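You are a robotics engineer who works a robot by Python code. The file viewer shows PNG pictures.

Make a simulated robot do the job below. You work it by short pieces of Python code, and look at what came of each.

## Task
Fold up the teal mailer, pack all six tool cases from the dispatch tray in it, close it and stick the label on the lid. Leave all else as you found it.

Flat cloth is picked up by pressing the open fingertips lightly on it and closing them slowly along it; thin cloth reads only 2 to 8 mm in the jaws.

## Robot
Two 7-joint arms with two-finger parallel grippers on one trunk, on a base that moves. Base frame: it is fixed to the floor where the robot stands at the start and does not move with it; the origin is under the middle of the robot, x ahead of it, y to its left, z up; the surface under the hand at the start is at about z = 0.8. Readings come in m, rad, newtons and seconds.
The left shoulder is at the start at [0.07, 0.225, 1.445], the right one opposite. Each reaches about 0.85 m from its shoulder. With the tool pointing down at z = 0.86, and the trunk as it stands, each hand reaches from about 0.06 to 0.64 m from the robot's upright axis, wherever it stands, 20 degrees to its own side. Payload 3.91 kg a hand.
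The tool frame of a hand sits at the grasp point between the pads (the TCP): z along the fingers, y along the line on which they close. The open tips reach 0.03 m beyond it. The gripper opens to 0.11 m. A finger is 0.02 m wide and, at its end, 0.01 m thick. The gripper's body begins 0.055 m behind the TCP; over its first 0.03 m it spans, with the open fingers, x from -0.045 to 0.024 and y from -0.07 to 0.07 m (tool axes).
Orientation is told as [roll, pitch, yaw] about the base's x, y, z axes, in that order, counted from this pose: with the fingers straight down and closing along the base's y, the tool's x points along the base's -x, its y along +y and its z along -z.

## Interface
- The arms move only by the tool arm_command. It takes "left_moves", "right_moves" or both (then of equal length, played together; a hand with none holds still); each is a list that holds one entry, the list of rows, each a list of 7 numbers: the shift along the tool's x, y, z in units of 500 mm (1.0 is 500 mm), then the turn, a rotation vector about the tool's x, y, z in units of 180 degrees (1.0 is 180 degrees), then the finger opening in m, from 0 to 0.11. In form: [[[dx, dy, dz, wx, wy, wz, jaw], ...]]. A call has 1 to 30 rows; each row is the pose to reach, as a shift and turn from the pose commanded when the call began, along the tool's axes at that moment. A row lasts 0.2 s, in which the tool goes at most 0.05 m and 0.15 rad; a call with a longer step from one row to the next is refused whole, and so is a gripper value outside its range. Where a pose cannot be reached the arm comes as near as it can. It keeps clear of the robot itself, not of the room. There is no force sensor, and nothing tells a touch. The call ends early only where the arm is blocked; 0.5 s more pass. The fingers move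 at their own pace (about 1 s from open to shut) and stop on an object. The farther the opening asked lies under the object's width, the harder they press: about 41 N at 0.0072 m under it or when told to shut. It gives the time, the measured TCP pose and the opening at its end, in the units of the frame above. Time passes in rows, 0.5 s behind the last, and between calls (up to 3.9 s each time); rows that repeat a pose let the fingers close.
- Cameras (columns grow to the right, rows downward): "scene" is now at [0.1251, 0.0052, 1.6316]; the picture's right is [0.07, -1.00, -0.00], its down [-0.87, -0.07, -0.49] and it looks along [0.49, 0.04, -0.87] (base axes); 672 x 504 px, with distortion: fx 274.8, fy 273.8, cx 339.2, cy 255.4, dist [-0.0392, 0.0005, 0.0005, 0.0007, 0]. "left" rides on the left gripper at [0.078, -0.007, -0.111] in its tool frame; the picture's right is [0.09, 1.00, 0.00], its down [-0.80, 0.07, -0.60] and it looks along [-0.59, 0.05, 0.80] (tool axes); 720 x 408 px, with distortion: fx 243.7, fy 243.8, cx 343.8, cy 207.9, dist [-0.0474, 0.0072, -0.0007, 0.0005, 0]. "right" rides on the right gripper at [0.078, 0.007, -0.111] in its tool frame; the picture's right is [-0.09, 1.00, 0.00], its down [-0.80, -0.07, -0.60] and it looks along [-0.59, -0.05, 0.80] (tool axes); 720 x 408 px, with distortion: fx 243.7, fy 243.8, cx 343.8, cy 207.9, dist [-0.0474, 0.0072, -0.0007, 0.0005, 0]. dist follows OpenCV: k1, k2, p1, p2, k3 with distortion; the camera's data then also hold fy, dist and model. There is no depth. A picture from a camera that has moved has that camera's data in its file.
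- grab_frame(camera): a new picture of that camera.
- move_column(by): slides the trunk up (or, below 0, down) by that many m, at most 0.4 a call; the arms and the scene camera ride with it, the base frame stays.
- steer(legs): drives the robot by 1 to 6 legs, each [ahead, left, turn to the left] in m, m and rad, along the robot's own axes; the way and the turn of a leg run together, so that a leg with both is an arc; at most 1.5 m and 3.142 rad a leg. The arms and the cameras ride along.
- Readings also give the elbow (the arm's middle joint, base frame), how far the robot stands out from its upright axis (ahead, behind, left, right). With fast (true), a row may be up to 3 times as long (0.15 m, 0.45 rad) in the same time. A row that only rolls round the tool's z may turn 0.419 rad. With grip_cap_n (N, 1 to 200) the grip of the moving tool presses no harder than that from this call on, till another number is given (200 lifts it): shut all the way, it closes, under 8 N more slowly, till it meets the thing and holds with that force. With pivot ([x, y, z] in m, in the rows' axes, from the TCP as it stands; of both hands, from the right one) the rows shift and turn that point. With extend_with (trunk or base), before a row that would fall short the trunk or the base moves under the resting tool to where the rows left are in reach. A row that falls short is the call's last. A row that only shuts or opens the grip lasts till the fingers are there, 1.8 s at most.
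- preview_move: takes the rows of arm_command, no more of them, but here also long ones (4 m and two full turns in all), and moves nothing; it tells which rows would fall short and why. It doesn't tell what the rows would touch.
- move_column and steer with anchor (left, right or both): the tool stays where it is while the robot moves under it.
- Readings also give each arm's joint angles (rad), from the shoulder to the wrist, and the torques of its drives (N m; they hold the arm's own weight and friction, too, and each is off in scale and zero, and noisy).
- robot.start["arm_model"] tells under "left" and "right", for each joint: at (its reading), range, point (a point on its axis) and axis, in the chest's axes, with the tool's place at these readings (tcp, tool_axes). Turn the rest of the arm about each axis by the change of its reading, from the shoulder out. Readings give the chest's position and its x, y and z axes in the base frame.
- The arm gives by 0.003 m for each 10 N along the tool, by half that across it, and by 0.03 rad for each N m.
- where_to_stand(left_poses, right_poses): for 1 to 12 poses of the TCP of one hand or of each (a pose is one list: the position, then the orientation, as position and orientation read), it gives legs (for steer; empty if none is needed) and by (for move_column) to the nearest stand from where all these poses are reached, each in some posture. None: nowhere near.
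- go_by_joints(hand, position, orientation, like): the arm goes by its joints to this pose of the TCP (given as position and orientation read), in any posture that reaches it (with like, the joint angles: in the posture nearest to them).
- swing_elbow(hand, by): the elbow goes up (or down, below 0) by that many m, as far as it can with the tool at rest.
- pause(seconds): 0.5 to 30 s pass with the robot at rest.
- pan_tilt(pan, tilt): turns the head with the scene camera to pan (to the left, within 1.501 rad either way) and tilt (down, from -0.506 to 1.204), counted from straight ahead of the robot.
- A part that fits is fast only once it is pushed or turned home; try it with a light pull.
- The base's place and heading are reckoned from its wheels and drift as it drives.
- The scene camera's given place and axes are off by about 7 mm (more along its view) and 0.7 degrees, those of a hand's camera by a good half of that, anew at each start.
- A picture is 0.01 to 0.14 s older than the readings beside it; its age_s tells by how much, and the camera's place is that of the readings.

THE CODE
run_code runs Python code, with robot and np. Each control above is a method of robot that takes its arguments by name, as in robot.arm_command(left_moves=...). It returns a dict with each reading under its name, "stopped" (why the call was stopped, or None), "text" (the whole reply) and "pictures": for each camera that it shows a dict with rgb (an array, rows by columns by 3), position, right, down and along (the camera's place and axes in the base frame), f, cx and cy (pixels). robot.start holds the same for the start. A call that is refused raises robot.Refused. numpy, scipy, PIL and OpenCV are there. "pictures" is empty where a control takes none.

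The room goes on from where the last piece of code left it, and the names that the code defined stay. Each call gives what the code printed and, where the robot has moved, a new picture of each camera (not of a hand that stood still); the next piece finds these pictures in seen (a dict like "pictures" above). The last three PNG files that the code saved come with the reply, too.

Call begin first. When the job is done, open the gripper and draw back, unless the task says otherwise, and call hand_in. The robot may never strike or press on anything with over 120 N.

Request:
begin()

```text
The code runs in /workdir/runs/start0.
t: 0.0
left_position: [0.4773, 0.1566, 1.0111]
left_orientation: [-0.002, 0.003, 0.0]
left_grip_width: 0.11
left_joint angles: [0.127, -0.112, 0.01, 1.635, -0.545, -1.791, 0.538]
left_joint torques: [11.87, -2.62, -0.02, 8.07, -0.01, -0.05, -0.14]
left_elbow: [0.1281, 0.1912, 1.1537]
right_position: [0.4164, -0.1509, 0.9884]
right_orientation: [0.0, 0.002, 0.0]
right_grip_width: 0.1099
right_joint angles: [-0.093, -0.016, -0.15, 1.812, -0.195, -1.724, 0.342]
right_joint torques: [7.32, -1.77, -0.5, 8.95, 0.04, -0.05, 0.12]
right_elbow: [0.0589, -0.216, 1.1451]
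trunk travel left (down, up): [-0.94, 0.0]
robot x, y, heading: [0.0002, -0.0027, -0.002]
stands out: [0.528, 0.265, 0.286, 0.281]
chest position: [0.0046, -0.0004, 1.4435]
chest axes: [[1.0, 0.0, -0.003], [0.0, 1.0, 0.0], [0.003, 0.0, 1.0]]
head pan, tilt: [0.075, 1.051]
at 0 s; pictures: scene, right, left
```

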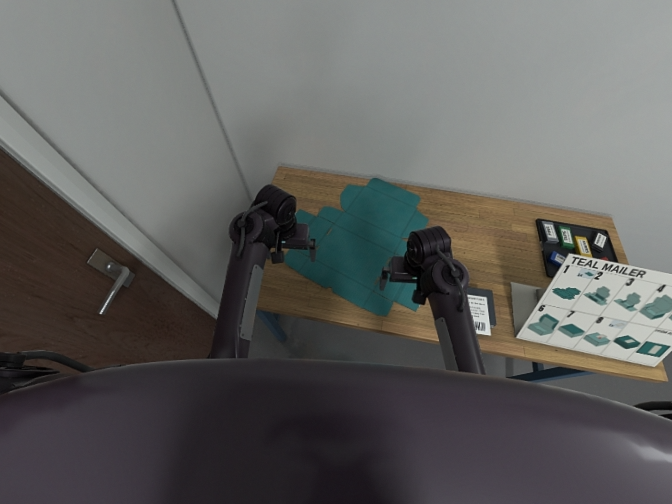

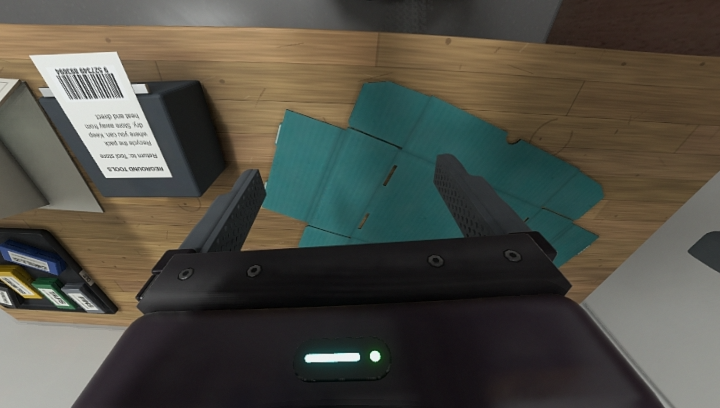

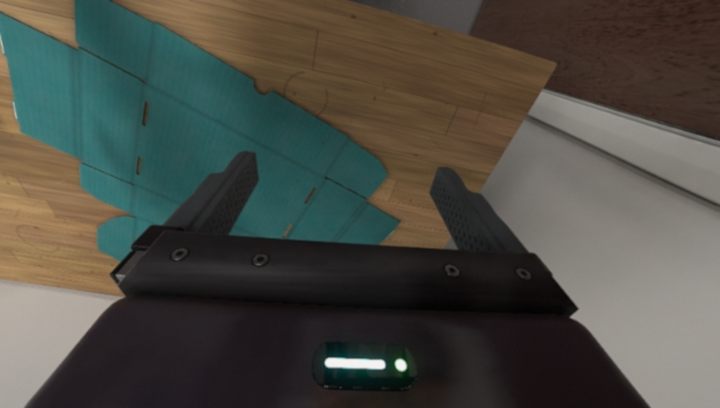

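```python
import cv2, json
from PIL import Image
s=robot.start
print(s.keys())
for k,v in s.items():
    if k not in('pictures',): print(k, v)
for c,p in s['pictures'].items():
    print(c,{k:(v if k!='rgb' else v.shape) for k,v in p.items()})
def save(name,rgb,box=None,sc=2):
    im=Image.fromarray(np.asarray(rgb).astype(np.uint8))
    if box: im=im.crop(box)
    im=im.resize((int(im.width*sc),int(im.height*sc)),Image.LANCZOS)
    im.save(name)
save('a.png',s['pictures']['scene']['rgb'],(490,190,672,390),5)
save('b.png',s['pictures']['scene']['rgb'],(250,150,510,350),4)
```

```text
dict_keys(['stopped', 'text', 't', 'left_position', 'left_orientation', 'left_grip_width', 'left_joint angles', 'left_joint torques', 'left_elbow', 'right_position', 'right_orientation', 'right_grip_width', 'right_joint angles', 'right_joint torques', 'right_elbow', 'trunk travel left (down, up)', 'robot x, y, heading', 'stands out', 'chest position', 'chest axes', 'head pan, tilt', 'pictures', 'arm_model'])
stopped None
text t: 0.0
left_position: [0.4773, 0.1566, 1.0111]
left_orientation: [-0.002, 0.003, 0.0]
left_grip_width: 0.11
left_joint angles: [0.127, -0.112, 0.01, 1.635, -0.545, -1.791, 0.538]
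left_joint torques: [11.87, -2.62, -0.02, 8.07, -0.01, -0.05, -0.14]
left_elbow: [0.1281, 0.1912, 1.1537]
right_position: [0.4164, -0.1509, 0.9884]
right_orientation: [0.0, 0.002, 0.0]
right_grip_width: 0.1099
right_joint angles: [-0.093, -0.016, -0.15, 1.812, -0.195, -1.724, 0.342]
right_joint torques: [7.32, -1.77, -0.5, 8.95, 0.04, -0.05, 0.12]
right_elbow: [0.0589, -0.216, 1.1451]
trunk travel left (down, up): [-0.94, 0.0]
robot x, y, heading: [0.0002, -0.0027, -0.002]
stands out: [0.528, 0.265, 0.286, 0.281]
chest position: [0.0046, -0.0004, 1.4435]
chest axes: [[1.0, 0.0, -0.003], [0.0, 1.0, 0.0], [0.003, 0.0, 1.0]]
head pan, tilt: [0.075, 1.051]
t 0.0
left_position [0.4773, 0.1566, 1.0111]
left_orientation [-0.002, 0.003, 0.0]
left_grip_width 0.11
left_joint angles [0.127, -0.112, 0.01, 1.635, -0.545, -1.791, 0.538]
left_joint torques [11.87, -2.62, -0.02, 8.07, -0.01, -0.05, -0.14]
left_elbow [0.1281, 0.1912, 1.1537]
right_position [0.4164, -0.1509, 0.9884]
right_orientation [0.0, 0.002, 0.0]
right_grip_width 0.1099
right_joint angles [-0.093, -0.016, -0.15, 1.812, -0.195, -1.724, 0.342]
right_joint torques [7.32, -1.77, -0.5, 8.95, 0.04, -0.05, 0.12]
right_elbow [0.0589, -0.216, 1.1451]
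trunk travel left (down, up) [-0.94, 0.0]
robot x, y, heading [0.0002, -0.0027, -0.002]
stands out [0.528, 0.265, 0.286, 0.281]
chest position [0.0046, -0.0004, 1.4435]
chest axes [[1.0, 0.0, -0.003], [0.0, 1.0, 0.0], [0.003, 0.0, 1.0]]
head pan, tilt [0.075, 1.051]
arm_model {'left': {'at': [0.12671, -0.1124, 0.01065, 1.63468, -0.54489, -1.78984, 0.53774], 'range': [[-1.15192, 2.96706], [-0.40143, 2.56563], [-2.56563, 2.56563], [0.03491, 2.51327], [-1.46608, 1.46608], [-2.00713, 2.00713], [-3.00197, 3.00197]], 'point': [[0.0657, 0.1551, 0.0004], [0.0657, 0.2251, 0.0004], [0.0773, 0.215, -0.0883], [0.1241, 0.1916, -0.2927], [0.4077, 0.1944, -0.2578], [0.4704, 0.1569, -0.2412], [0.4707, 0.1569, -0.2962]], 'axis': [[0.0, -1.0, 0.0], [0.9916, 0.0, 0.1294], [-0.1286, 0.1123, 0.9853], [-0.004, -0.9936, 0.1127], [-0.1916, 0.1114, 0.9751], [-0.5122, -0.8589, -0.0025], [-0.005, 0.0, 1.0]], 'slides': [False, False, False, False, False, False, False], 'tcp': [0.4714, 0.1569, -0.4312], 'tool_axes': [[-1.0, -0.0001, -0.005], [-0.0001, 1.0, 0.0], [0.005, 0.0, -1.0]]}, 'right': {'at': [-0.09198, -0.01606, -0.14975, 1.812, -0.19635, -1.72421, 0.34156], 'range': [[-1.15192, 2.96706], [-0.40143, 2.56563], [-2.56563, 2.56563], [0.03491, 2.51327], [-1.46608, 1.46608], [-2.00713, 2.00713], [-3.00197, 3.00197]], 'point': [[0.0657, -0.1549, 0.0004], [0.0657, -0.2249, 0.0004], [0.0577, -0.2235, -0.0892], [0.0587, -0.2171, -0.3001], [0.3404, -0.1759, -0.2757], [0.4101, -0.1511, -0.2639], [0.4104, -0.1511, -0.3189]], 'axis': [[0.0, -1.0, 0.0], [-0.996, 0.0, 0.089], [-0.0889, 0.0161, -0.9959], [0.1471, -0.9887, -0.0291], [0.149, 0.0512, -0.9875], [0.335, -0.9422, 0.0017], [0.005, 0.0, -1.0]], 'slides': [False, False, False, False, False, False, False], 'tcp': [0.4111, -0.1511, -0.4539], 'tool_axes':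 [[-1.0, -0.0001, -0.005], [-0.0001, 1.0, 0.0], [0.005, 0.0, -1.0]]}}
scene {'position': array([0.1251, 0.0052, 1.6316]), 'right': array([ 7.490e-02, -9.972e-01, -3.000e-04]), 'down': array([-0.8671, -0.065 , -0.4939]), 'along': array([ 0.4925,  0.0372, -0.8695]), 'f': 274.8, 'cx': 339.2, 'cy': 255.4, 'fy': 273.8, 'dist': array([-0.0392,  0.0005,  0.0005,  0.0007,  0.    ]), 'model': 'radial', 'age_s': 0.099, 'rgb': (504, 672, 3)}
right {'position': array([ 0.338 , -0.1446,  1.1001]), 'right': array([ 0.0864,  0.9962, -0.    ]), 'down': array([ 0.8022, -0.0695,  0.5931]), 'along': array([ 0.5908, -0.0513, -0.8052]), 'f': 243.7, 'cx': 343.8, 'cy': 207.9, 'fy': 243.8, 'dist': array([-0.0474,  0.0072, -0.0007,  0.0005,  0.    ]), 'model': 'radial', 'age_s': 0.1, 'rgb': (408, 720, 3)}
left {'position': array([0.4005, 0.1498, 1.1231]), 'right': array([-0.0885,  0.9961,  0.0011]), 'down': array([0.8011, 0.0705, 0.5942]), 'along': array([ 0.5918,  0.0536, -0.8043]), 'f': 243.7, 'cx': 343.8, 'cy': 207.9, 'fy': 243.8, 'dist': array([-0.0474,  0.0072, -0.0007,  0.0005,  0.    ]), 'model': 'radial', 'age_s': 0.108, 'rgb': (408, 720, 3)}
at 0 s; pictures: a.png, b.png
```

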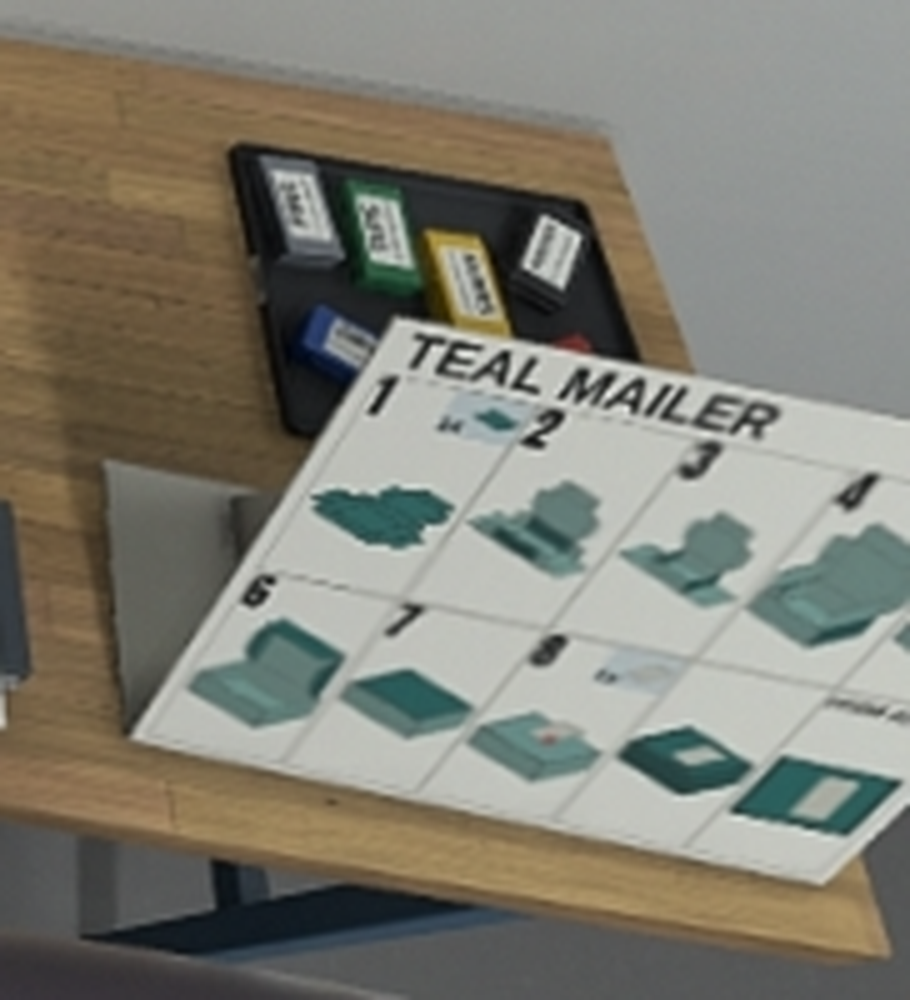

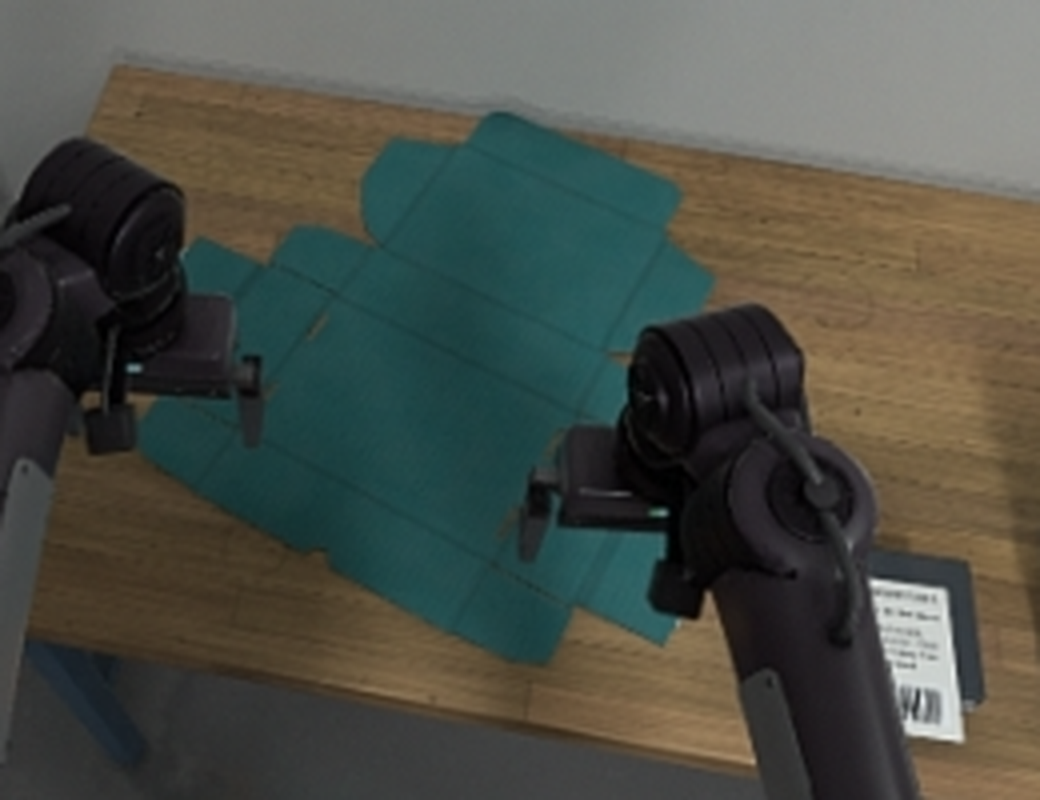

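```python
lib = r'''
import numpy as np, cv2, time
from PIL import Image, ImageDraw
from scipy.spatial.transform import Rotation as Rot, Slerp
R0=np.diag([-1.,1.,-1.])
def rpy2R(o): return Rot.from_euler('xyz',o).as_matrix()@R0
def R2rpy(R): return Rot.from_matrix(R@R0).as_euler('xyz')
def Kd(p):
    return np.array([[p['f'],0,p['cx']],[0,p.get('fy',p['f']),p['cy']],[0,0,1.]]),np.array(p['dist'],float)
def camR(p):
    M=np.stack([p['right'],p['down'],p['along']],1).astype(float)
    u,_,vt=np.linalg.svd(M); return u@vt
def ray(p,uv):
    K,d=Kd(p); uv=np.array(uv,float).reshape(-1,1,2)
    n=cv2.undistortPointsIter(uv,K,d,None,None,(cv2.TERM_CRITERIA_COUNT|cv2.TERM_CRITERIA_EPS,50,1e-9)).reshape(-1,2)
    v=np.c_[n,np.ones(len(n))]@camR(p).T
    return v/np.linalg.norm(v,axis=1,keepdims=True)
def onz(p,uv,z):
    v=ray(p,uv); o=np.array(p['position'],float)
    r=o+v*((z-o[2])/v[:,2])[:,None]
    return r[0] if np.ndim(uv)==1 else r
def proj(p,X):
    K,d=Kd(p); one=np.ndim(X)==1
    Xc=(np.array(X,float).reshape(-1,3)-p['position'])@camR(p)
    x=Xc[:,0]/Xc[:,2]; y=Xc[:,1]/Xc[:,2]; r2=x*x+y*y
    k=1+d[0]*r2+d[1]*r2*r2+d[4]*r2**3
    xd=x*k+2*d[2]*x*y+d[3]*(r2+2*x*x); yd=y*k+d[2]*(r2+2*y*y)+2*d[3]*x*y
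    uv=np.c_[K[0,0]*xd+K[0,2],K[1,1]*yd+K[1,2]]
    uv[(Xc[:,2]<=0.005)|(r2>6)]=-1e4
    return uv[0] if one else uv
def tri(obs):
    A=np.zeros((3,3));b=np.zeros(3);L=[]
    for p,uv in obs:
        v=ray(p,uv)[0];o=np.array(p['position'],float);M=np.eye(3)-np.outer(v,v);A+=M;b+=M@o;L.append((M,o))
    X=np.linalg.solve(A,b)
    return X,[float(np.linalg.norm(M@(X-o))) for M,o in L]
def save(name,rgb,box=None,sc=2,grid=0,pts=None,rot=False):
    if isinstance(rgb,dict): rgb=rgb['rgb']
    im=Image.fromarray(np.asarray(rgb).astype(np.uint8))
    if box is None: box=(0,0,im.width,im.height)
    im=im.crop(box)
    im=im.resize((int(im.width*sc),int(im.height*sc)),Image.BICUBIC)
    d=ImageDraw.Draw(im)
    if grid:
        for x in range(int(np.ceil(box[0]/grid))*grid,box[2],grid):
            X=(x+.5-box[0])*sc; d.line([X,0,X,8],fill=(255,255,0)); d.text((X+2,8),str(x),fill=(255,255,0))
            for y in range(int(np.ceil(box[1]/grid))*grid,box[3],grid):
                Y=(y+.5-box[1])*sc; d.point([(X,Y),(X+1,Y),(X-1,Y),(X,Y+1),(X,Y-1)],fill=(255,255,0))
        for y in range(int(np.ceil(box[1]/grid))*grid,box[3],grid):
            Y=(y+.5-box[1])*sc; d.line([0,Y,8,Y],fill=(255,255,0)); d.text((10,Y-5),str(y),fill=(255,255,0))
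    if pts is not None:
        for u,v in pts:
            X=(u+.5-box[0])*sc;Y=(v+.5-box[1])*sc
            d.ellipse([X-2,Y-2,X+2,Y+2],outline=(255,0,0))
    if rot: im=im.rotate(180)
    im.save(name)
def ortho(p,xr,yr,z,res=0.0005,name=None,grid=0.05,gain=1.0,T=None):
    # picture: up = +x, left = +y ; T optional (origin, yaw) local frame
    xs=np.arange(xr[1],xr[0],-res); ys=np.arange(yr[1],yr[0],-res)
    X,Y=np.meshgrid(xs,ys,indexing='ij')
    P=np.c_[X.ravel(),Y.ravel(),np.full(X.size,z)]
    if T is not None:
        o,a=T; c,s=np.cos(a),np.sin(a)
        P=np.c_[o[0]+c*P[:,0]-s*P[:,1],o[1]+s*P[:,0]+c*P[:,1],P[:,2]]
    uv=proj(p,P).astype(np.float32)
    im=cv2.remap(np.asarray(p['rgb']).astype(np.uint8),uv[:,0].reshape(X.shape),uv[:,1].reshape(X.shape),cv2.INTER_CUBIC)
    im=np.clip(im.astype(float)*gain,0,255).astype(np.uint8)
    if name:
        I=Image.fromarray(im);d=ImageDraw.Draw(I)
        if grid:
            gx=np.arange(np.ceil(xr[0]/grid),xr[1]/grid+1e-6)*grid; gy=np.arange(np.ceil(yr[0]/grid),yr[1]/grid+1e-6)*grid
            for x in gx:
                r=(xr[1]-x)/res; d.text((2,r-5),'%.2f'%x,fill=(255,255,0))
                for y in gy:
                    c=(yr[1]-y)/res; d.line([c-3,r,c+3,r],fill=(255,255,0)); d.line([c,r-3,c,r+3],fill=(255,255,0))
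            for y in gy:
                d.text(((yr[1]-y)/res-10,2),'%.2f'%y,fill=(255,255,0))
        I.save(name)
    return im
'''
open('lib.py','w').write(lib); exec(lib)
np.set_printoptions(precision=4,suppress=True,linewidth=160)
P0=s['pictures']
ortho(P0['scene'],(0.15,0.9),(-1.05,0.45),0.8,0.001,'a.png',grid=0.1,gain=1.3)
ortho(P0['right'],(0.2,0.8),(-0.8,0.35),0.8,0.001,'b.png',grid=0.1)
```

```text
at 0 s; pictures: a.png, b.png
```

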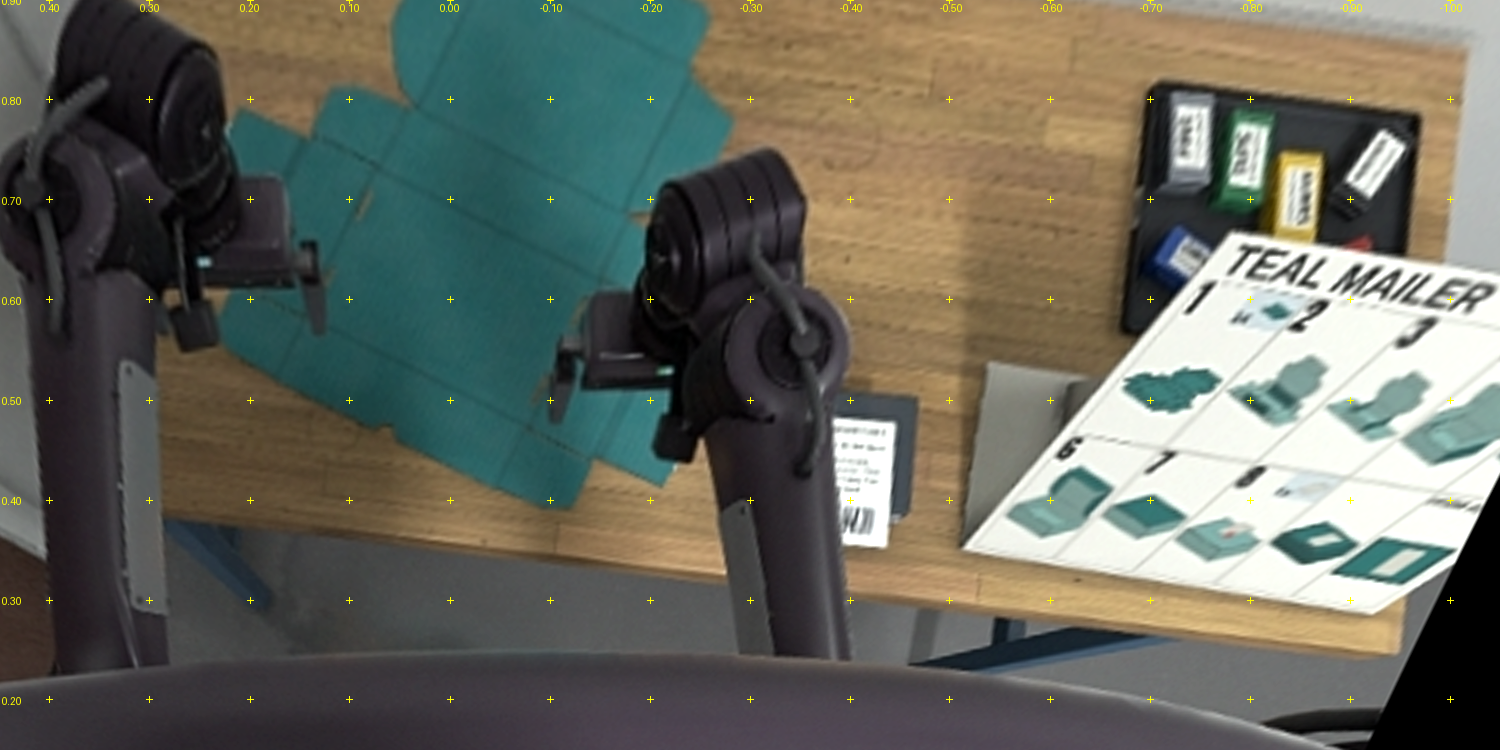

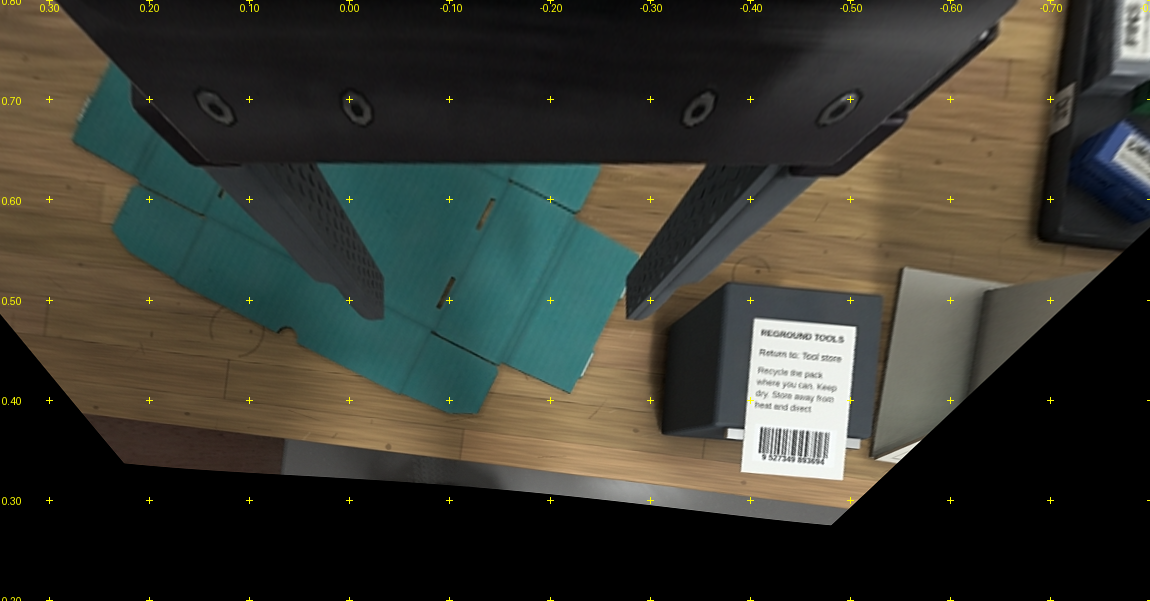

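```python
lib2 = r'''
ST={}
CMD={}
JAW={'left':0.11,'right':0.11}
def upd(r):
    for k,v in r.items():
        if k not in('pictures','text'): ST[k]=v
    return r
def meas(h): return np.array(ST[h+'_position'],float),rpy2R(ST[h+'_orientation'])
def sync(*hs):
    for h in (hs or ('left','right')): CMD[h]=meas(h)
def rv(axis,deg): 
    a=np.array(axis,float); return Rot.from_rotvec(a/np.linalg.norm(a)*np.radians(deg)).as_matrix()
def Rzy(z,y):
    z=np.array(z,float);z/=np.linalg.norm(z);y=np.array(y,float);y=y-z*(y@z);y/=np.linalg.norm(y)
    return np.stack([np.cross(y,z),y,z],1)
def Rzx(z,x):
    z=np.array(z,float);z/=np.linalg.norm(z);x=np.array(x,float);x=x-z*(x@z);x/=np.linalg.norm(x)
    return np.stack([x,np.cross(z,x),z],1)
def ang(A,B): return np.linalg.norm(Rot.from_matrix(A.T@B).as_rotvec())
def nsteps(a,b,step,rstep):
    return max(1,int(np.ceil(np.linalg.norm(b[0]-a[0])/step-1e-9)),int(np.ceil(ang(a[1],b[1])/rstep-1e-9)))
def lerp(a,b,t):
    w=Rot.from_matrix(a[1].T@b[1]).as_rotvec()
    return (a[0]+(b[0]-a[0])*t, a[1]@Rot.from_rotvec(w*t).as_matrix())
def row(base,pose,jaw):
    d=base[1].T@(pose[0]-base[0]); w=Rot.from_matrix(base[1].T@pose[1]).as_rotvec()
    return [float(x) for x in d/0.5]+[float(x) for x in w/np.pi]+[float(np.clip(jaw,0,0.11))]
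def fill(h,prev,w):
    p=prev[0] if w[0] is None else np.array(w[0],float)
    R=prev[1] if len(w)<2 or w[1] is None else np.array(w[1],float)
    j=prev[2] if len(w)<3 or w[2] is None else w[2]
    return (p,R,j)
def status(*hs):
    for h in (hs or ('left','right')):
        p,R=meas(h); e=p-CMD[h][0]; er=Rot.from_matrix(R@CMD[h][1].T).as_rotvec()
        print(h,'p',p,'rpy',np.degrees(ST[h+'_orientation']).round(1),'jaw',ST[h+'_grip_width'],'err mm',(e*1000).round(1),'deg',np.degrees(er).round(1),'q',np.round(ST[h+'_joint angles'],2))
LAST={}
def path(left=None,right=None,step=0.03,rstep=0.12,quiet=False,**kw):
    """left/right: lists of waypoints (p,R,jaw); equal length if both"""
    W={h:w for h,w in (('left',left),('right',right)) if w is not None}
    n=len(next(iter(W.values())))
    cur={h:(CMD[h][0],CMD[h][1],JAW[h]) for h in W}
    seq={h:[] for h in W}
    for i in range(n):
        nx={h:fill(h,cur[h],W[h][i]) for h in W}
        m=max(nsteps(cur[h],nx[h],step,rstep) for h in W)
        for h in W:
            for k in range(1,m+1):
                p,R=lerp(cur[h],nx[h],k/m); seq[h].append((p,R,nx[h][2]))
        cur=nx
    N=len(next(iter(seq.values()))); i=0
    while i<N:
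        j=min(N,i+30)
        while j>i+1 and any(ang(CMD[h][1],s[1])>2.8 for h in W for s in seq[h][i:j]): j-=1
        args={h+'_moves':[[row(CMD[h],s,s[2]) for s in seq[h][i:j]]] for h in W}
        r=upd(robot.arm_command(**args,**kw)); LAST['r']=r
        for h in W: CMD[h]=seq[h][j-1][:2]; JAW[h]=seq[h][j-1][2]
        if r['stopped']:
            print('STOPPED',r['stopped']); status(*W); sync(*W); return False
        i=j
    if not quiet: status(*W)
    return True
def go(h,p=None,R=None,jaw=None,**kw): return path(**{h:[(p,R,jaw)]},**kw)
def rel(h,d,jaw=None,**kw): return go(h,CMD[h][0]+np.array(d,float),None,jaw,**kw)
def grip(h,jaw,**kw): return go(h,None,None,jaw,**kw)
def preview(h,wps):
    cur=(CMD[h][0],CMD[h][1],JAW[h]); rows=[]
    for w in wps:
        cur=fill(h,cur,w); rows.append(row(CMD[h],cur,cur[2]))
    r=robot.preview_move(**{h+'_moves':[rows]}); return r['text']
def joints(h,p,R,like=None):
    kw={} if like is None else {'like':[float(x) for x in like]}
    r=upd(robot.go_by_joints(hand=h,position=[float(x) for x in p],orientation=[float(x) for x in R2rpy(R)],**kw))
    if r['stopped']: print('STOPPED',r['stopped'])
    CMD[h]=(np.array(p,float),R); status(h); sync(h)
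def pic(c): 
    r=robot.grab_frame(camera=c); return r['pictures'][c]
def down(yaw_deg): return rv([0,0,1],yaw_deg)@R0
'''
open('lib2.py','w').write(lib2); exec(lib2)
upd(s); sync()
path(left=[([0.40,0.30,1.12],R0)],right=[([0.35,-0.35,1.15],R0)])
print(LAST['r']['text'])
```

```text
left p [0.4762 0.1578 1.0112] rpy [-0.1  0.2  0. ] jaw 0.11 err mm [  76.2 -142.2 -108.8] deg [-0.1  0.2  0. ] q [ 0.12 -0.11  0.01  1.64 -0.55 -1.79  0.54]
right p [ 0.4102 -0.1751  1.007 ] rpy [0.1 0.1 0. ] jaw 0.1099 err mm [  60.2  174.9 -143. ] deg [ 0.1  0.1 -0. ] q [-0.1  -0.14  0.07  1.86 -0.61 -1.8   0.52]
t: 1.3
left_position: [0.4762, 0.1578, 1.0112]
left_orientation: [-0.002, 0.003, 0.0]
left_grip_width: 0.11
left_joint angles: [0.124, -0.113, 0.012, 1.637, -0.546, -1.792, 0.536]
left_joint torques: [12.47, -2.8, -0.28, 8.1, 0.0, 0.05, -0.09]
left_elbow: [0.1266, 0.192, 1.1521]
left hand out of reach, approached as far as the arm can: row 1 (row 1: the arm would meet the robot's body; short by 0.02 m and 0.0 rad)
right_position: [0.4102, -0.1751, 1.007]
right_orientation: [0.001, 0.002, 0.0]
right_grip_width: 0.1099
right_joint angles: [-0.096, -0.14, 0.068, 1.864, -0.614, -1.798, 0.52]
right_joint torques: [7.65, -1.56, -1.77, 8.37, 0.16, -0.1, 0.16]
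right_elbow: [0.0584, -0.1847, 1.1482]
left joints allow a turn about the tool's z of: [0.0, -3.665]
right joints allow a turn about the tool's z of: [3.665, 0.0]
trunk travel left (down, up): [-0.94, 0.0]
robot x, y, heading: [0.0002, -0.0027, -0.002]
stands out: [0.527, 0.265, 0.286, 0.287]
chest position: [0.0036, 0.0015, 1.4464]
chest axes: [[1.0, 0.0, -0.0024], [0.0, 1.0, 0.0002], [0.0024, -0.0002, 1.0]]
head pan, tilt: [0.075, 1.051]
at 1 s; pictures: scene, right
```

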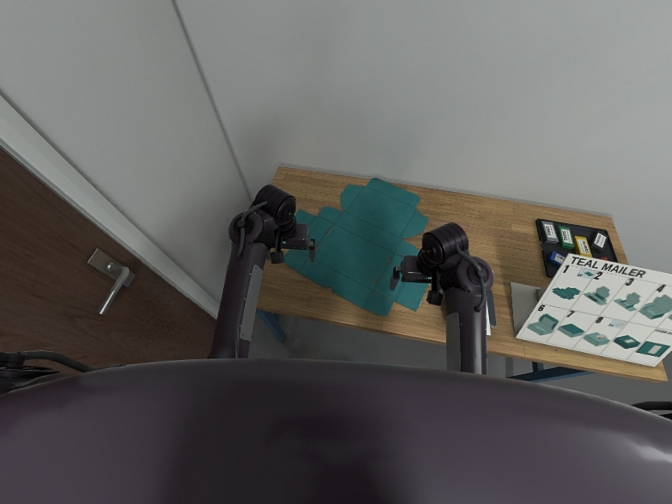

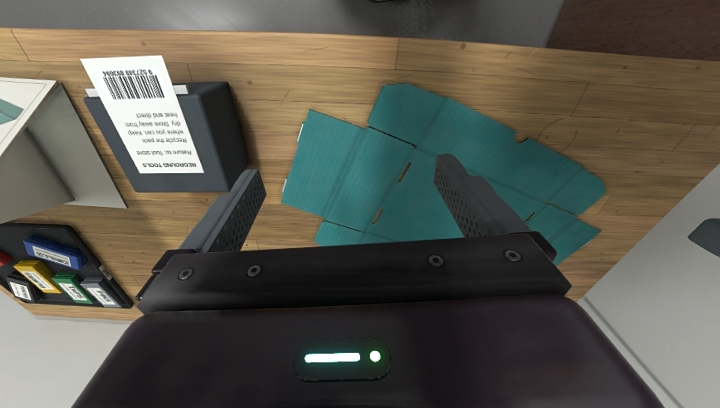

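```python
lib2=lib2.replace("""        if r['stopped']:
            print('STOPPED',r['stopped']); status(*W); sync(*W); return False""","""        oor=[l for l in r['text'].split('\\n') if 'out of reach' in l or 'blocked' in l or 'short by' in l]
        if r['stopped'] or oor:
            print('STOPPED',r['stopped'],oor); status(*W); sync(*W); return False""")
lib2=lib2.replace("ST={}\nCMD={}\nJAW={'left':0.11,'right':0.11}\n","")
open('lib2.py','w').write(lib2); exec(lib2)
lib3=r'''
from scipy.optimize import least_squares
AM=robot.start['arm_model']
def chest():
    return np.array(ST['chest position'],float),np.array(ST['chest axes'],float).T
def fk(h,q,ch=None,allp=False):
    m=AM[h]; R=np.eye(3); t=np.zeros(3); pts=[]
    for i in range(7):
        a=np.array(m['axis'][i]);a=a/np.linalg.norm(a); c=np.array(m['point'][i])
        pts.append(R@c+t)
        Ri=Rot.from_rotvec(a*(q[i]-m['at'][i])).as_matrix()
        t=t+R@(c-Ri@c); R=R@Ri
    p=R@np.array(m['tcp'])+t; Rt=R@np.array(m['tool_axes']).T
    cp,cR=ch if ch is not None else chest()
    if allp: return cR@p+cp,cR@Rt,np.array(pts)@cR.T+cp
    return cR@p+cp,cR@Rt
def ik(h,p,R,q0,ch=None,w=0.003):
    rg=np.array(AM[h]['range']); q0=np.clip(np.array(q0,float),rg[:,0]+0.03,rg[:,1]-0.03)
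    def f(q):
        pp,RR=fk(h,q,ch); return np.r_[pp-p,0.2*Rot.from_matrix(RR@R.T).as_rotvec(),w*(q-q0)]
    o=least_squares(f,q0,bounds=(rg[:,0]+0.02,rg[:,1]-0.02),max_nfev=60)
    return o.x,np.linalg.norm(o.fun[:6])
def iks(h,p,R,ch=None,n=12,seed=0):
    rg=np.array(AM[h]['range']); g=np.random.default_rng(seed); out=[]
    for k in range(n):
        q,e=ik(h,np.array(p,float),R,g.uniform(rg[:,0],rg[:,1])*0.7,ch,w=0.0005)
        if e<0.002:
            mg=np.min(np.minimum(q-rg[:,0],rg[:,1]-q)); out.append((round(mg,2),q.round(2),fk(h,q,ch,True)[2][3].round(3)))
    return sorted(out,key=lambda x:-x[0])
'''
open('lib3.py','w').write(lib3); exec(lib3)
sync()
for h in('left','right'):
    print(fk(h,ST[h+'_joint angles'])[0],meas(h)[0])
r=upd(robot.swing_elbow(hand='left',by=0.06)); print(r['text'])
r=upd(robot.swing_elbow(hand='right',by=0.06)); print(r['text'])
```

```text
[0.4728 0.1589 1.0138] [0.4762 0.1578 1.0112]
[ 0.4068 -0.1737  1.009 ] [ 0.4102 -0.1751  1.007 ]
t: 1.8
left_position: [0.4763, 0.1573, 1.0117]
left_orientation: [-0.002, 0.003, 0.0]
left_grip_width: 0.11
left_joint angles: [0.124, -0.113, 0.012, 1.639, -0.545, -1.792, 0.536]
left_joint torques: [11.74, -2.61, -0.37, 8.34, -0.1, -0.04, -0.15]
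left_elbow: [0.1266, 0.192, 1.1521]
left hand out of reach, approached as far as the arm can: row 1
right_position: [0.4101, -0.1759, 1.0064]
right_orientation: [0.0, 0.002, 0.0]
right_grip_width: 0.1099
right_joint angles: [-0.094, -0.138, 0.066, 1.864, -0.614, -1.799, 0.522]
right_joint torques: [6.66, -1.51, -1.62, 8.87, 0.07, -0.03, 0.16]
right_elbow: [0.0619, -0.1863, 1.1515]
trunk travel left (down, up): [-0.94, 0.0]
robot x, y, heading: [0.0002, -0.0027, -0.002]
stands out: [0.528, 0.265, 0.286, 0.287]
chest position: [0.0039, -0.0011, 1.4449]
chest axes: [[1.0, 0.0, -0.0029], [0.0, 1.0, 0.0], [0.0029, 0.0, 1.0]]
head pan, tilt: [0.075, 1.051]
t: 2.2
left_position: [0.4764, 0.1573, 1.0115]
left_orientation: [-0.002, 0.003, 0.0]
left_grip_width: 0.11
left_joint angles: [0.126, -0.113, 0.012, 1.637, -0.545, -1.792, 0.536]
left_joint torques: [12.23, -2.68, -0.22, 8.38, -0.06, -0.07, -0.08]
left_elbow: [0.1266, 0.192, 1.1521]
right_position: [0.4103, -0.1758, 1.0062]
right_orientation: [0.0, 0.002, 0.0]
right_grip_width: 0.1099
right_joint angles: [-0.094, -0.138, 0.066, 1.864, -0.614, -1.799, 0.522]
right_joint torques: [7.23, -1.72, -1.48, 8.75, 0.03, -0.05, 0.12]
right_elbow: [0.0597, -0.1871, 1.1473]
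right hand out of reach, approached as far as the arm can: row 1
trunk travel left (down, up): [-0.94, 0.0]
robot x, y, heading: [0.0002, -0.0027, -0.002]
stands out: [0.528, 0.265, 0.286, 0.287]
chest position: [0.0041, -0.001, 1.4449]
chest axes: [[1.0, 0.0, -0.003], [0.0, 1.0, 0.0], [0.003, 0.0, 1.0]]
head pan, tilt: [0.075, 1.051]
at 2 s; pictures: scene
```

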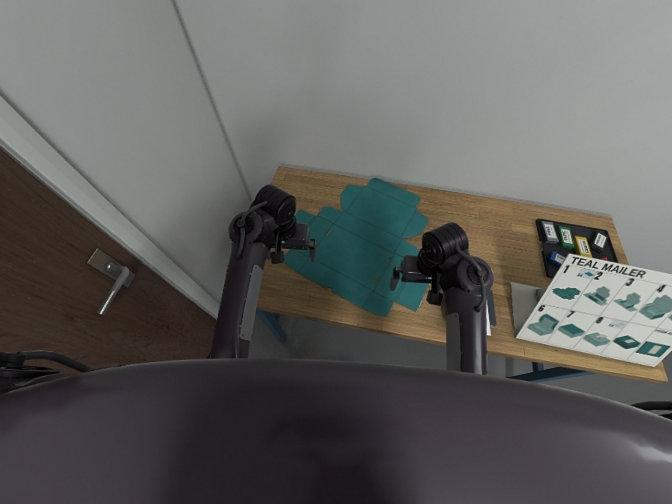

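```python
sync()
for p in ([0.476,0.157,1.01],[0.42,0.25,1.0],[0.45,0.1,0.85]):
    print(p)
    for o in iks('left',p,R0,n=14): print('  ',o)
print(preview('left',[([0.45,0.25,1.0],R0)]))
```

```text
[0.476, 0.157, 1.01]
   (np.float64(0.39), array([ 1.47,  0.54, -2.01,  1.54, -1.08, -0.07,  2.56]), array([0.334, 0.364, 1.411]))
   (np.float64(0.24), array([ 0.11, -0.02, -0.15,  1.65, -0.03, -1.77,  0.18]), array([0.124, 0.214, 1.149]))
   (np.float64(0.23), array([ 0.15,  0.05, -0.31,  1.63,  0.45, -1.78, -0.15]), array([0.133, 0.233, 1.151]))
   (np.float64(0.23), array([ 0.15,  0.05, -0.32,  1.63,  0.49, -1.78, -0.17]), array([0.134, 0.234, 1.152]))
   (np.float64(0.2), array([ 0.2 ,  0.1 , -0.42,  1.59,  0.8 , -1.81, -0.39]), array([0.148, 0.244, 1.155]))
   (np.float64(0.02), array([ 1.  ,  0.58, -1.29,  1.44, -1.45, -0.46,  2.33]), array([0.292, 0.374, 1.308]))
   (np.float64(0.02), array([ 1.  ,  0.58, -1.29,  1.44, -1.45, -0.46,  2.33]), array([0.292, 0.374, 1.308]))
   (np.float64(0.02), array([ 1.  ,  0.58, -1.29,  1.44, -1.45, -0.46,  2.33]), array([0.292, 0.374, 1.308]))
   (np.float64(0.02), array([ 1.  ,  0.58, -1.29,  1.44, -1.45, -0.46,  2.33]), array([0.292, 0.374, 1.308]))
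[0.42, 0.25, 1.0]
   (np.float64(0.43), array([ 1.44,  0.89, -2.02,  1.76, -1.04, -0.18,  2.41]), array([0.27 , 0.446, 1.409]))
   (np.float64(0.25), array([-0.08,  0.06, -0.03,  1.83,  0.31, -1.76, -0.27]), array([0.065, 0.241, 1.145]))
   (np.float64(0.25), array([-0.09, -0.02,  0.1 ,  1.84, -0.08, -1.75, -0.02]), array([0.064, 0.219, 1.144]))
   (np.float64(0.24), array([-0.07,  0.09, -0.08,  1.83,  0.45, -1.77, -0.36]), array([0.068, 0.25 , 1.145]))
   (np.float64(0.15), array([ 0.04,  0.26, -0.33,  1.74,  1.13, -1.85, -0.79]), array([0.1  , 0.294, 1.154]))
   (np.float64(0.05), array([ 0.76,  0.89, -1.1 ,  1.68, -1.41, -0.49,  2.2 ]), array([0.215, 0.447, 1.305]))
   (np.float64(0.02), array([ 0.7 ,  0.88, -1.02,  1.67, -1.45, -0.53,  2.18]), array([0.211, 0.444, 1.296]))
   (np.float64(0.02), array([ 0.7 ,  0.88, -1.02,  1.67, -1.45, -0.53,  2.18]), array([0.211, 0.444, 1.296]))
   (np.float64(0.02), array([ 0.71,  0.88, -1.03,  1.68, -1.44, -0.52,  2.18]), array([0.211, 0.444, 1.296]))
   (np.float64(0.02), array([ 0.7 ,  0.88, -1.02,  1.67, -1.45, -0.53,  2.18]), array([0.211, 0.444, 1.296]))
[0.45, 0.1, 0.85]
   (np.float64(0.59), array([ 0.35,  0.19, -0.6 ,  1.06, -0.87, -1.11,  1.34]), array([0.187, 0.269, 1.172]))
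   (np.float64(0.55), array([ 0.29,  0.15, -0.5 ,  1.1 , -0.76, -1.19,  1.18]), array([0.171, 0.258, 1.164]))
   (np.float64(0.5), array([ 0.44,  0.23, -0.74,  1.03, -0.96, -1.01,  1.53]), array([0.208, 0.28 , 1.184]))
   (np.float64(0.5), array([ 0.45,  0.24, -0.76,  1.03, -0.97, -1.  ,  1.54]), array([0.21 , 0.281, 1.185]))
   (np.float64(0.49), array([ 0.21,  0.08, -0.4 ,  1.15, -0.54, -1.26,  0.9 ]), array([0.149, 0.242, 1.156]))
   (np.float64(0.46), array([ 0.84,  0.31, -1.52,  1.02, -1.01, -0.47,  2.12]), array([0.288, 0.298, 1.251]))
   (np.float64(0.45), array([ 0.52,  0.27, -0.89,  1.01, -1.01, -0.9 ,  1.67]), array([0.226, 0.288, 1.196]))
   (np.float64(0.23), array([ 0.11, -0.17, -0.24,  1.16,  0.49, -1.28, -0.2 ]), array([0.122, 0.169, 1.154]))
   (np.float64(0.02), array([ 0.19, -0.38,  0.  ,  1.05,  0.9 , -1.08, -0.77]), array([0.141, 0.112, 1.175]))
left hand would fall short: row 1 (row 1: the arm would meet the robot's body; short by 0.065 m and 0.0 rad; another posture of the arm reaches the last pose; with extend_with the robot looks for a place from which the rows are in reach)
at 2 s; pictures: scene
```

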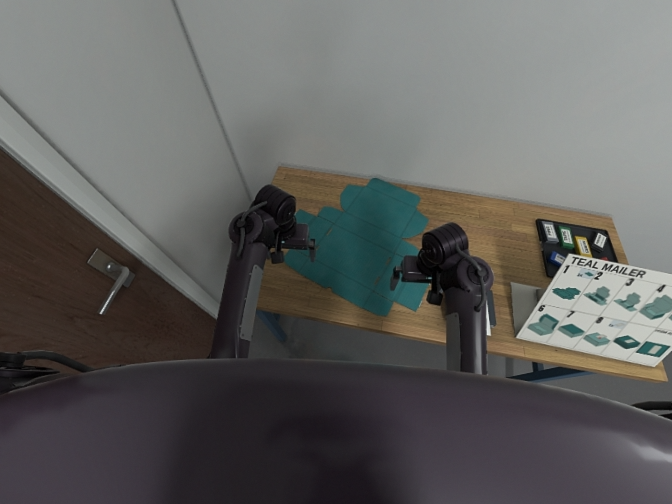

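```python
V={}
for nm,(pa,ti) in {'L':(1.2,0.8),'R':(-1.2,0.8),'F':(-0.6,0.85)}.items():
    upd(robot.pan_tilt(pan=pa,tilt=ti)); V[nm]=pic('scene'); save(nm+'.png',V[nm],sc=1.6,grid=50)
```

```text
at 8 s; pictures: scene, L.png, R.png, F.png
```

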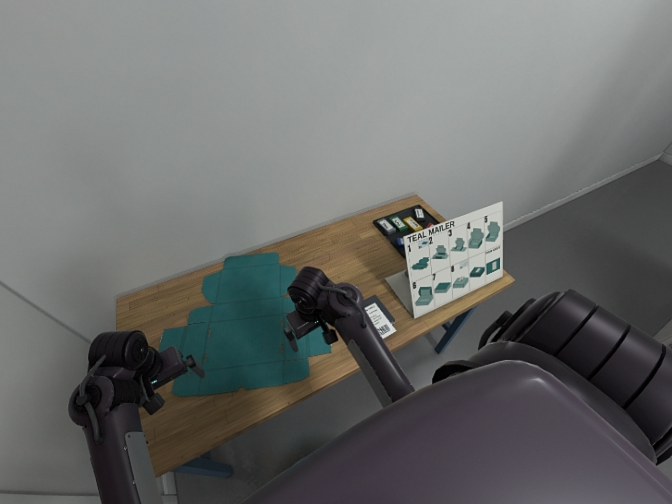

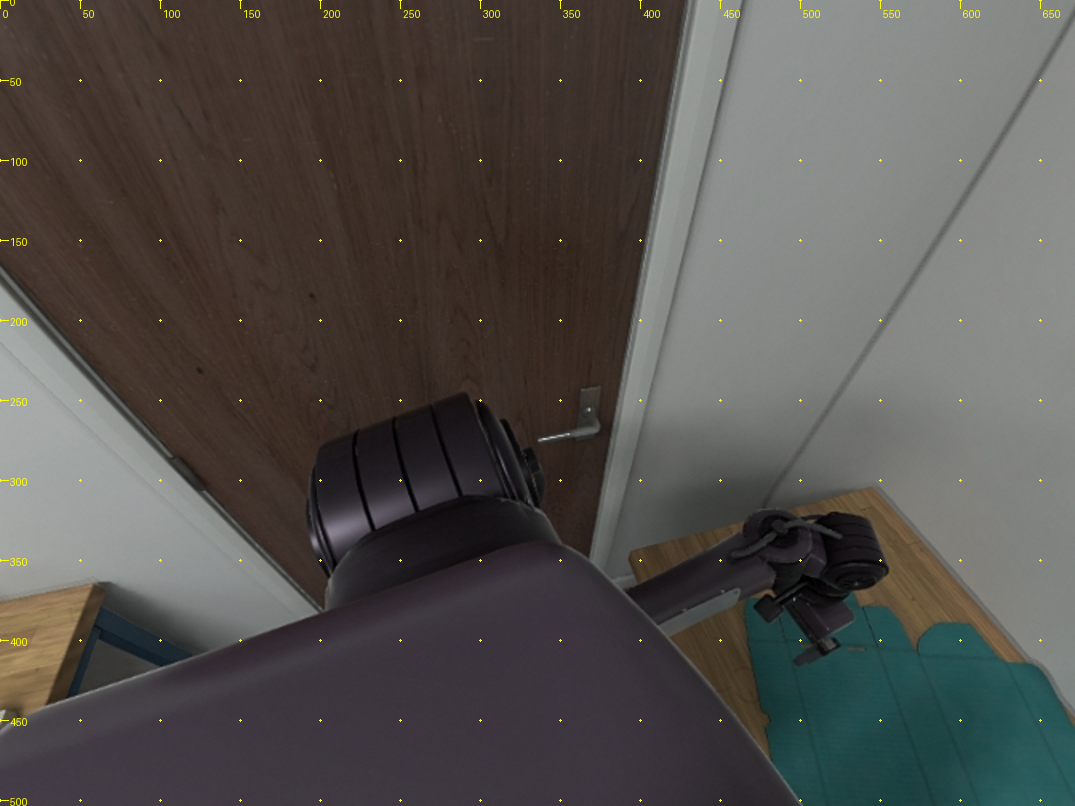

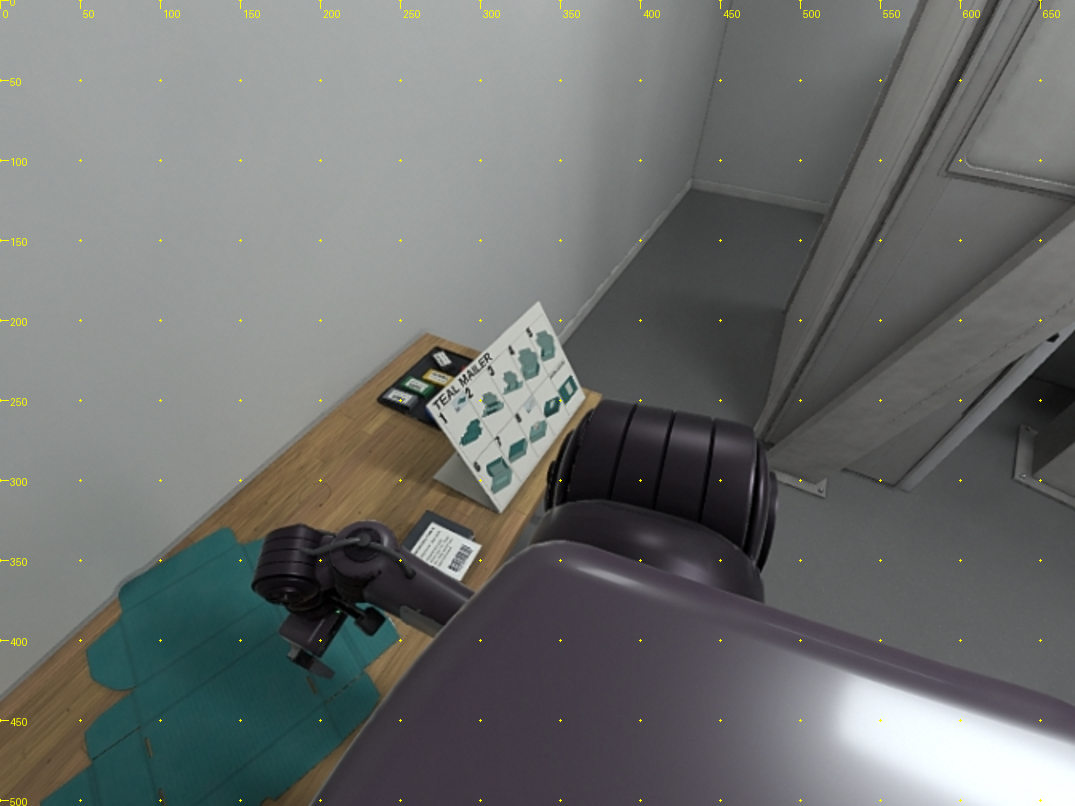

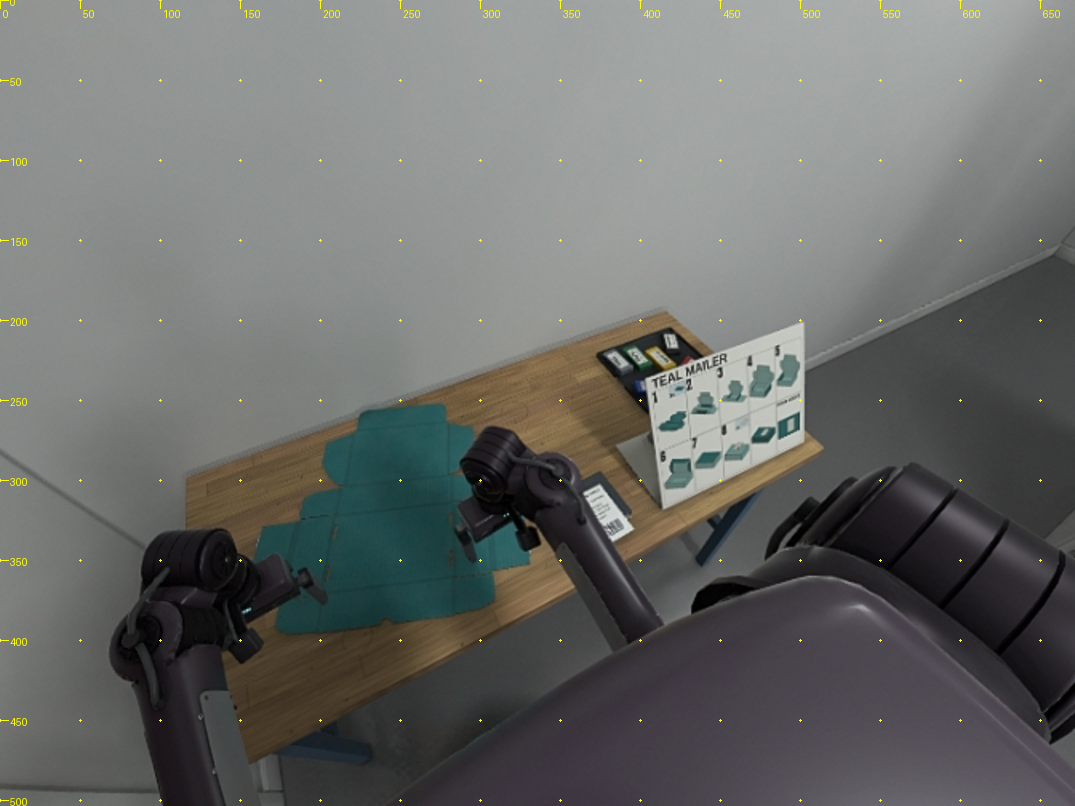

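```python
print('door floor',onz(V['L'],[[385,362],[203,381]],0.0))
print('handle',tri([(V['L'],(367,268)),(P0['scene'],(124,280))]))
print('table',onz(V['L'],[[393,344],[545,304]],0.8), onz(V['F'],[[116,297],[416,194],[515,279],[156,477]],0.8))
print('back table',onz(V['L'],[[66,364],[30,440]],0.8))
print('rack',onz(V['R'],[[475,275],[517,310],[565,307],[635,298]],0.0))
print('wall floor',onz(V['F'],[[505,232],[660,155]],0.0),onz(V['F'],[[160,497],[20,497]],0.03))
print('card TL',tri([(V['F'],(403.5,236)),(V['R'],(266,253)),(P0['scene'],(569,253))]))
print('card TR',tri([(V['F'],(502,201.5)),(V['R'],(336.5,188))]))
print('card BL',onz(V['F'],(414.5,318),0.8),'BR',onz(V['F'],(502.5,277),0.8))
```

```text
door floor [[ 0.5931  0.6273  0.    ]
 [-0.4582  0.9069  0.    ]]
handle (array([0.3738, 0.5884, 0.9953]), [0.0035680654285442275, 0.003568065428544263])
table [[0.4005 0.407  0.8   ]
 [1.0097 0.3344 0.8   ]] [[ 1.0331  0.3335  0.8   ]
 [ 0.8619 -1.0309  0.8   ]
 [ 0.2524 -0.9614  0.8   ]
 [ 0.3893  0.3176  0.8   ]]
back table [[-0.6222  0.717   0.8   ]
 [-0.6666  0.5016  0.8   ]]
rack [[-0.4167 -1.7679  0.    ]
 [-0.7161 -1.5327  0.    ]
 [-1.056  -1.6878  0.    ]
 [-1.6022 -1.9781  0.    ]]
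wall floor [[ 0.7231 -2.2186  0.    ]
 [ 0.4079 -5.3037  0.    ]] [[0.5429 0.651  0.03  ]
 [0.8913 1.2358 0.03  ]]
card TL (array([ 0.5242, -0.5711,  1.0264]), [0.001376785380584954, 0.0024257277545965106, 0.0034476228171070487])
card TR (array([ 0.4511, -0.9954,  1.0346]), [0.002399554876909678, 0.0023995548769095735])
card BL [ 0.3543 -0.5191  0.8   ] BR [ 0.2865 -0.929   0.8   ]
at 8 s; pictures: none, as the robot has not moved
```

```python
cBL=np.array([0.3543,-0.5191,0.8]);cBR=np.array([0.2865,-0.929,0.8]);cTL=np.array([0.5242,-0.5711,1.0264]);cTR=np.array([0.4511,-0.9954,1.0346])
cu=(cBR-cBL+cTR-cTL);cu/=np.linalg.norm(cu);cv=(cTL-cBL+cTR-cBR);cv-=cu*(cv@cu);cv/=np.linalg.norm(cv);cn=np.cross(cu,cv);print(cu,cv,cn)
CAMO={'left':np.array([0.078,-0.007,-0.111]),'right':np.array([0.078,0.007,-0.111])}
def cardpose(u,v,D):
    c=cBL+cu*u+cv*v+cn*D
    z=rv(-cu,19)@(-cn); R=Rzy(z,-cu)
    return c-R@CAMO['right'],R
for u,v in((0.1,0.19),(0.3,0.19),(0.3,0.07),(0.1,0.07)):
    p,R=cardpose(u,v,0.22); print(u,v,p,R[:,2])
    for o in iks('right',p,R,n=8)[:4]: print('  ',o)
```

```text
[-0.1665 -0.986   0.0097] [ 0.5975 -0.0931  0.7964] [-0.7844  0.1384  0.6047]
0.1 0.19 [ 0.4022 -0.6334  1.0365] [ 0.5471 -0.1006 -0.831 ]
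   (np.float64(0.63), array([ 1.19,  1.68, -1.93,  1.47, -0.25,  0.08,  1.62]), array([ 0.055, -0.526,  1.443]))
   (np.float64(0.45), array([ 0.61,  0.05,  1.41,  1.48,  0.23, -1.42, -1.5 ]), array([ 0.243, -0.26 ,  1.202]))
   (np.float64(0.38), array([-0.23,  0.67,  0.78,  1.34, -1.09, -0.55,  0.66]), array([ 0.033, -0.424,  1.222]))
   (np.float64(0.29), array([-0.03,  0.5 ,  0.98,  1.31, -1.18, -0.8 ,  0.43]), array([ 0.073, -0.384,  1.189]))
0.3 0.19 [ 0.3689 -0.8306  1.0385] [ 0.5471 -0.1006 -0.831 ]
0.3 0.07 [ 0.2972 -0.8194  0.9429] [ 0.5471 -0.1006 -0.831 ]
0.1 0.07 [ 0.3305 -0.6222  0.941 ] [ 0.5471 -0.1006 -0.831 ]
   (np.float64(0.8), array([ 0.57,  1.54, -1.76,  1.38,  0.2 ,  0.06,  1.74]), array([ 0.082, -0.525,  1.419]))
   (np.float64(0.56), array([-0.37,  0.51,  0.81,  1.27, -0.91, -0.41,  0.41]), array([-0.009, -0.386,  1.203]))
   (np.float64(0.48), array([-0.21,  0.38,  1.  ,  1.25, -0.99, -0.61,  0.19]), array([ 0.022, -0.352,  1.176]))
   (np.float64(0.44), array([ 0.61,  0.04,  1.75,  1.38,  0.08, -1.31, -1.69]), array([ 0.239, -0.257,  1.199]))
at 8 s; pictures: none, as the robot has not moved
```

```python
p,R=cardpose(0.1,0.19,0.22)
print(preview('right',[([0.40,-0.25,1.08],R)]))
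sol=iks('right',[0.42,-0.28,1.10],R,n=8)
for o in sol: print(o)
```

```text
every row is in reach
(np.float64(0.26), array([-0.08,  1.06, -0.23,  2.25, -1.04, -0.99,  2.02]), array([ 0.076, -0.485,  1.293]))
(np.float64(0.25), array([-0.32,  0.27,  0.23,  2.26, -0.94, -1.26,  1.11]), array([-0.003, -0.309,  1.165]))
(np.float64(0.25), array([ 0.76,  1.35, -1.21,  2.27, -0.87, -0.86,  2.29]), array([ 0.133, -0.514,  1.389]))
(np.float64(0.23), array([-0.35, -0.09,  0.01,  2.28,  0.58, -1.3 , -0.5 ]), array([-0.015, -0.2  ,  1.158]))
(np.float64(0.22), array([-0.4 , -0.  ,  0.09,  2.3 ,  0.09, -1.31, -0.  ]), array([-0.029, -0.228,  1.161]))
at 8 s; pictures: scene
```

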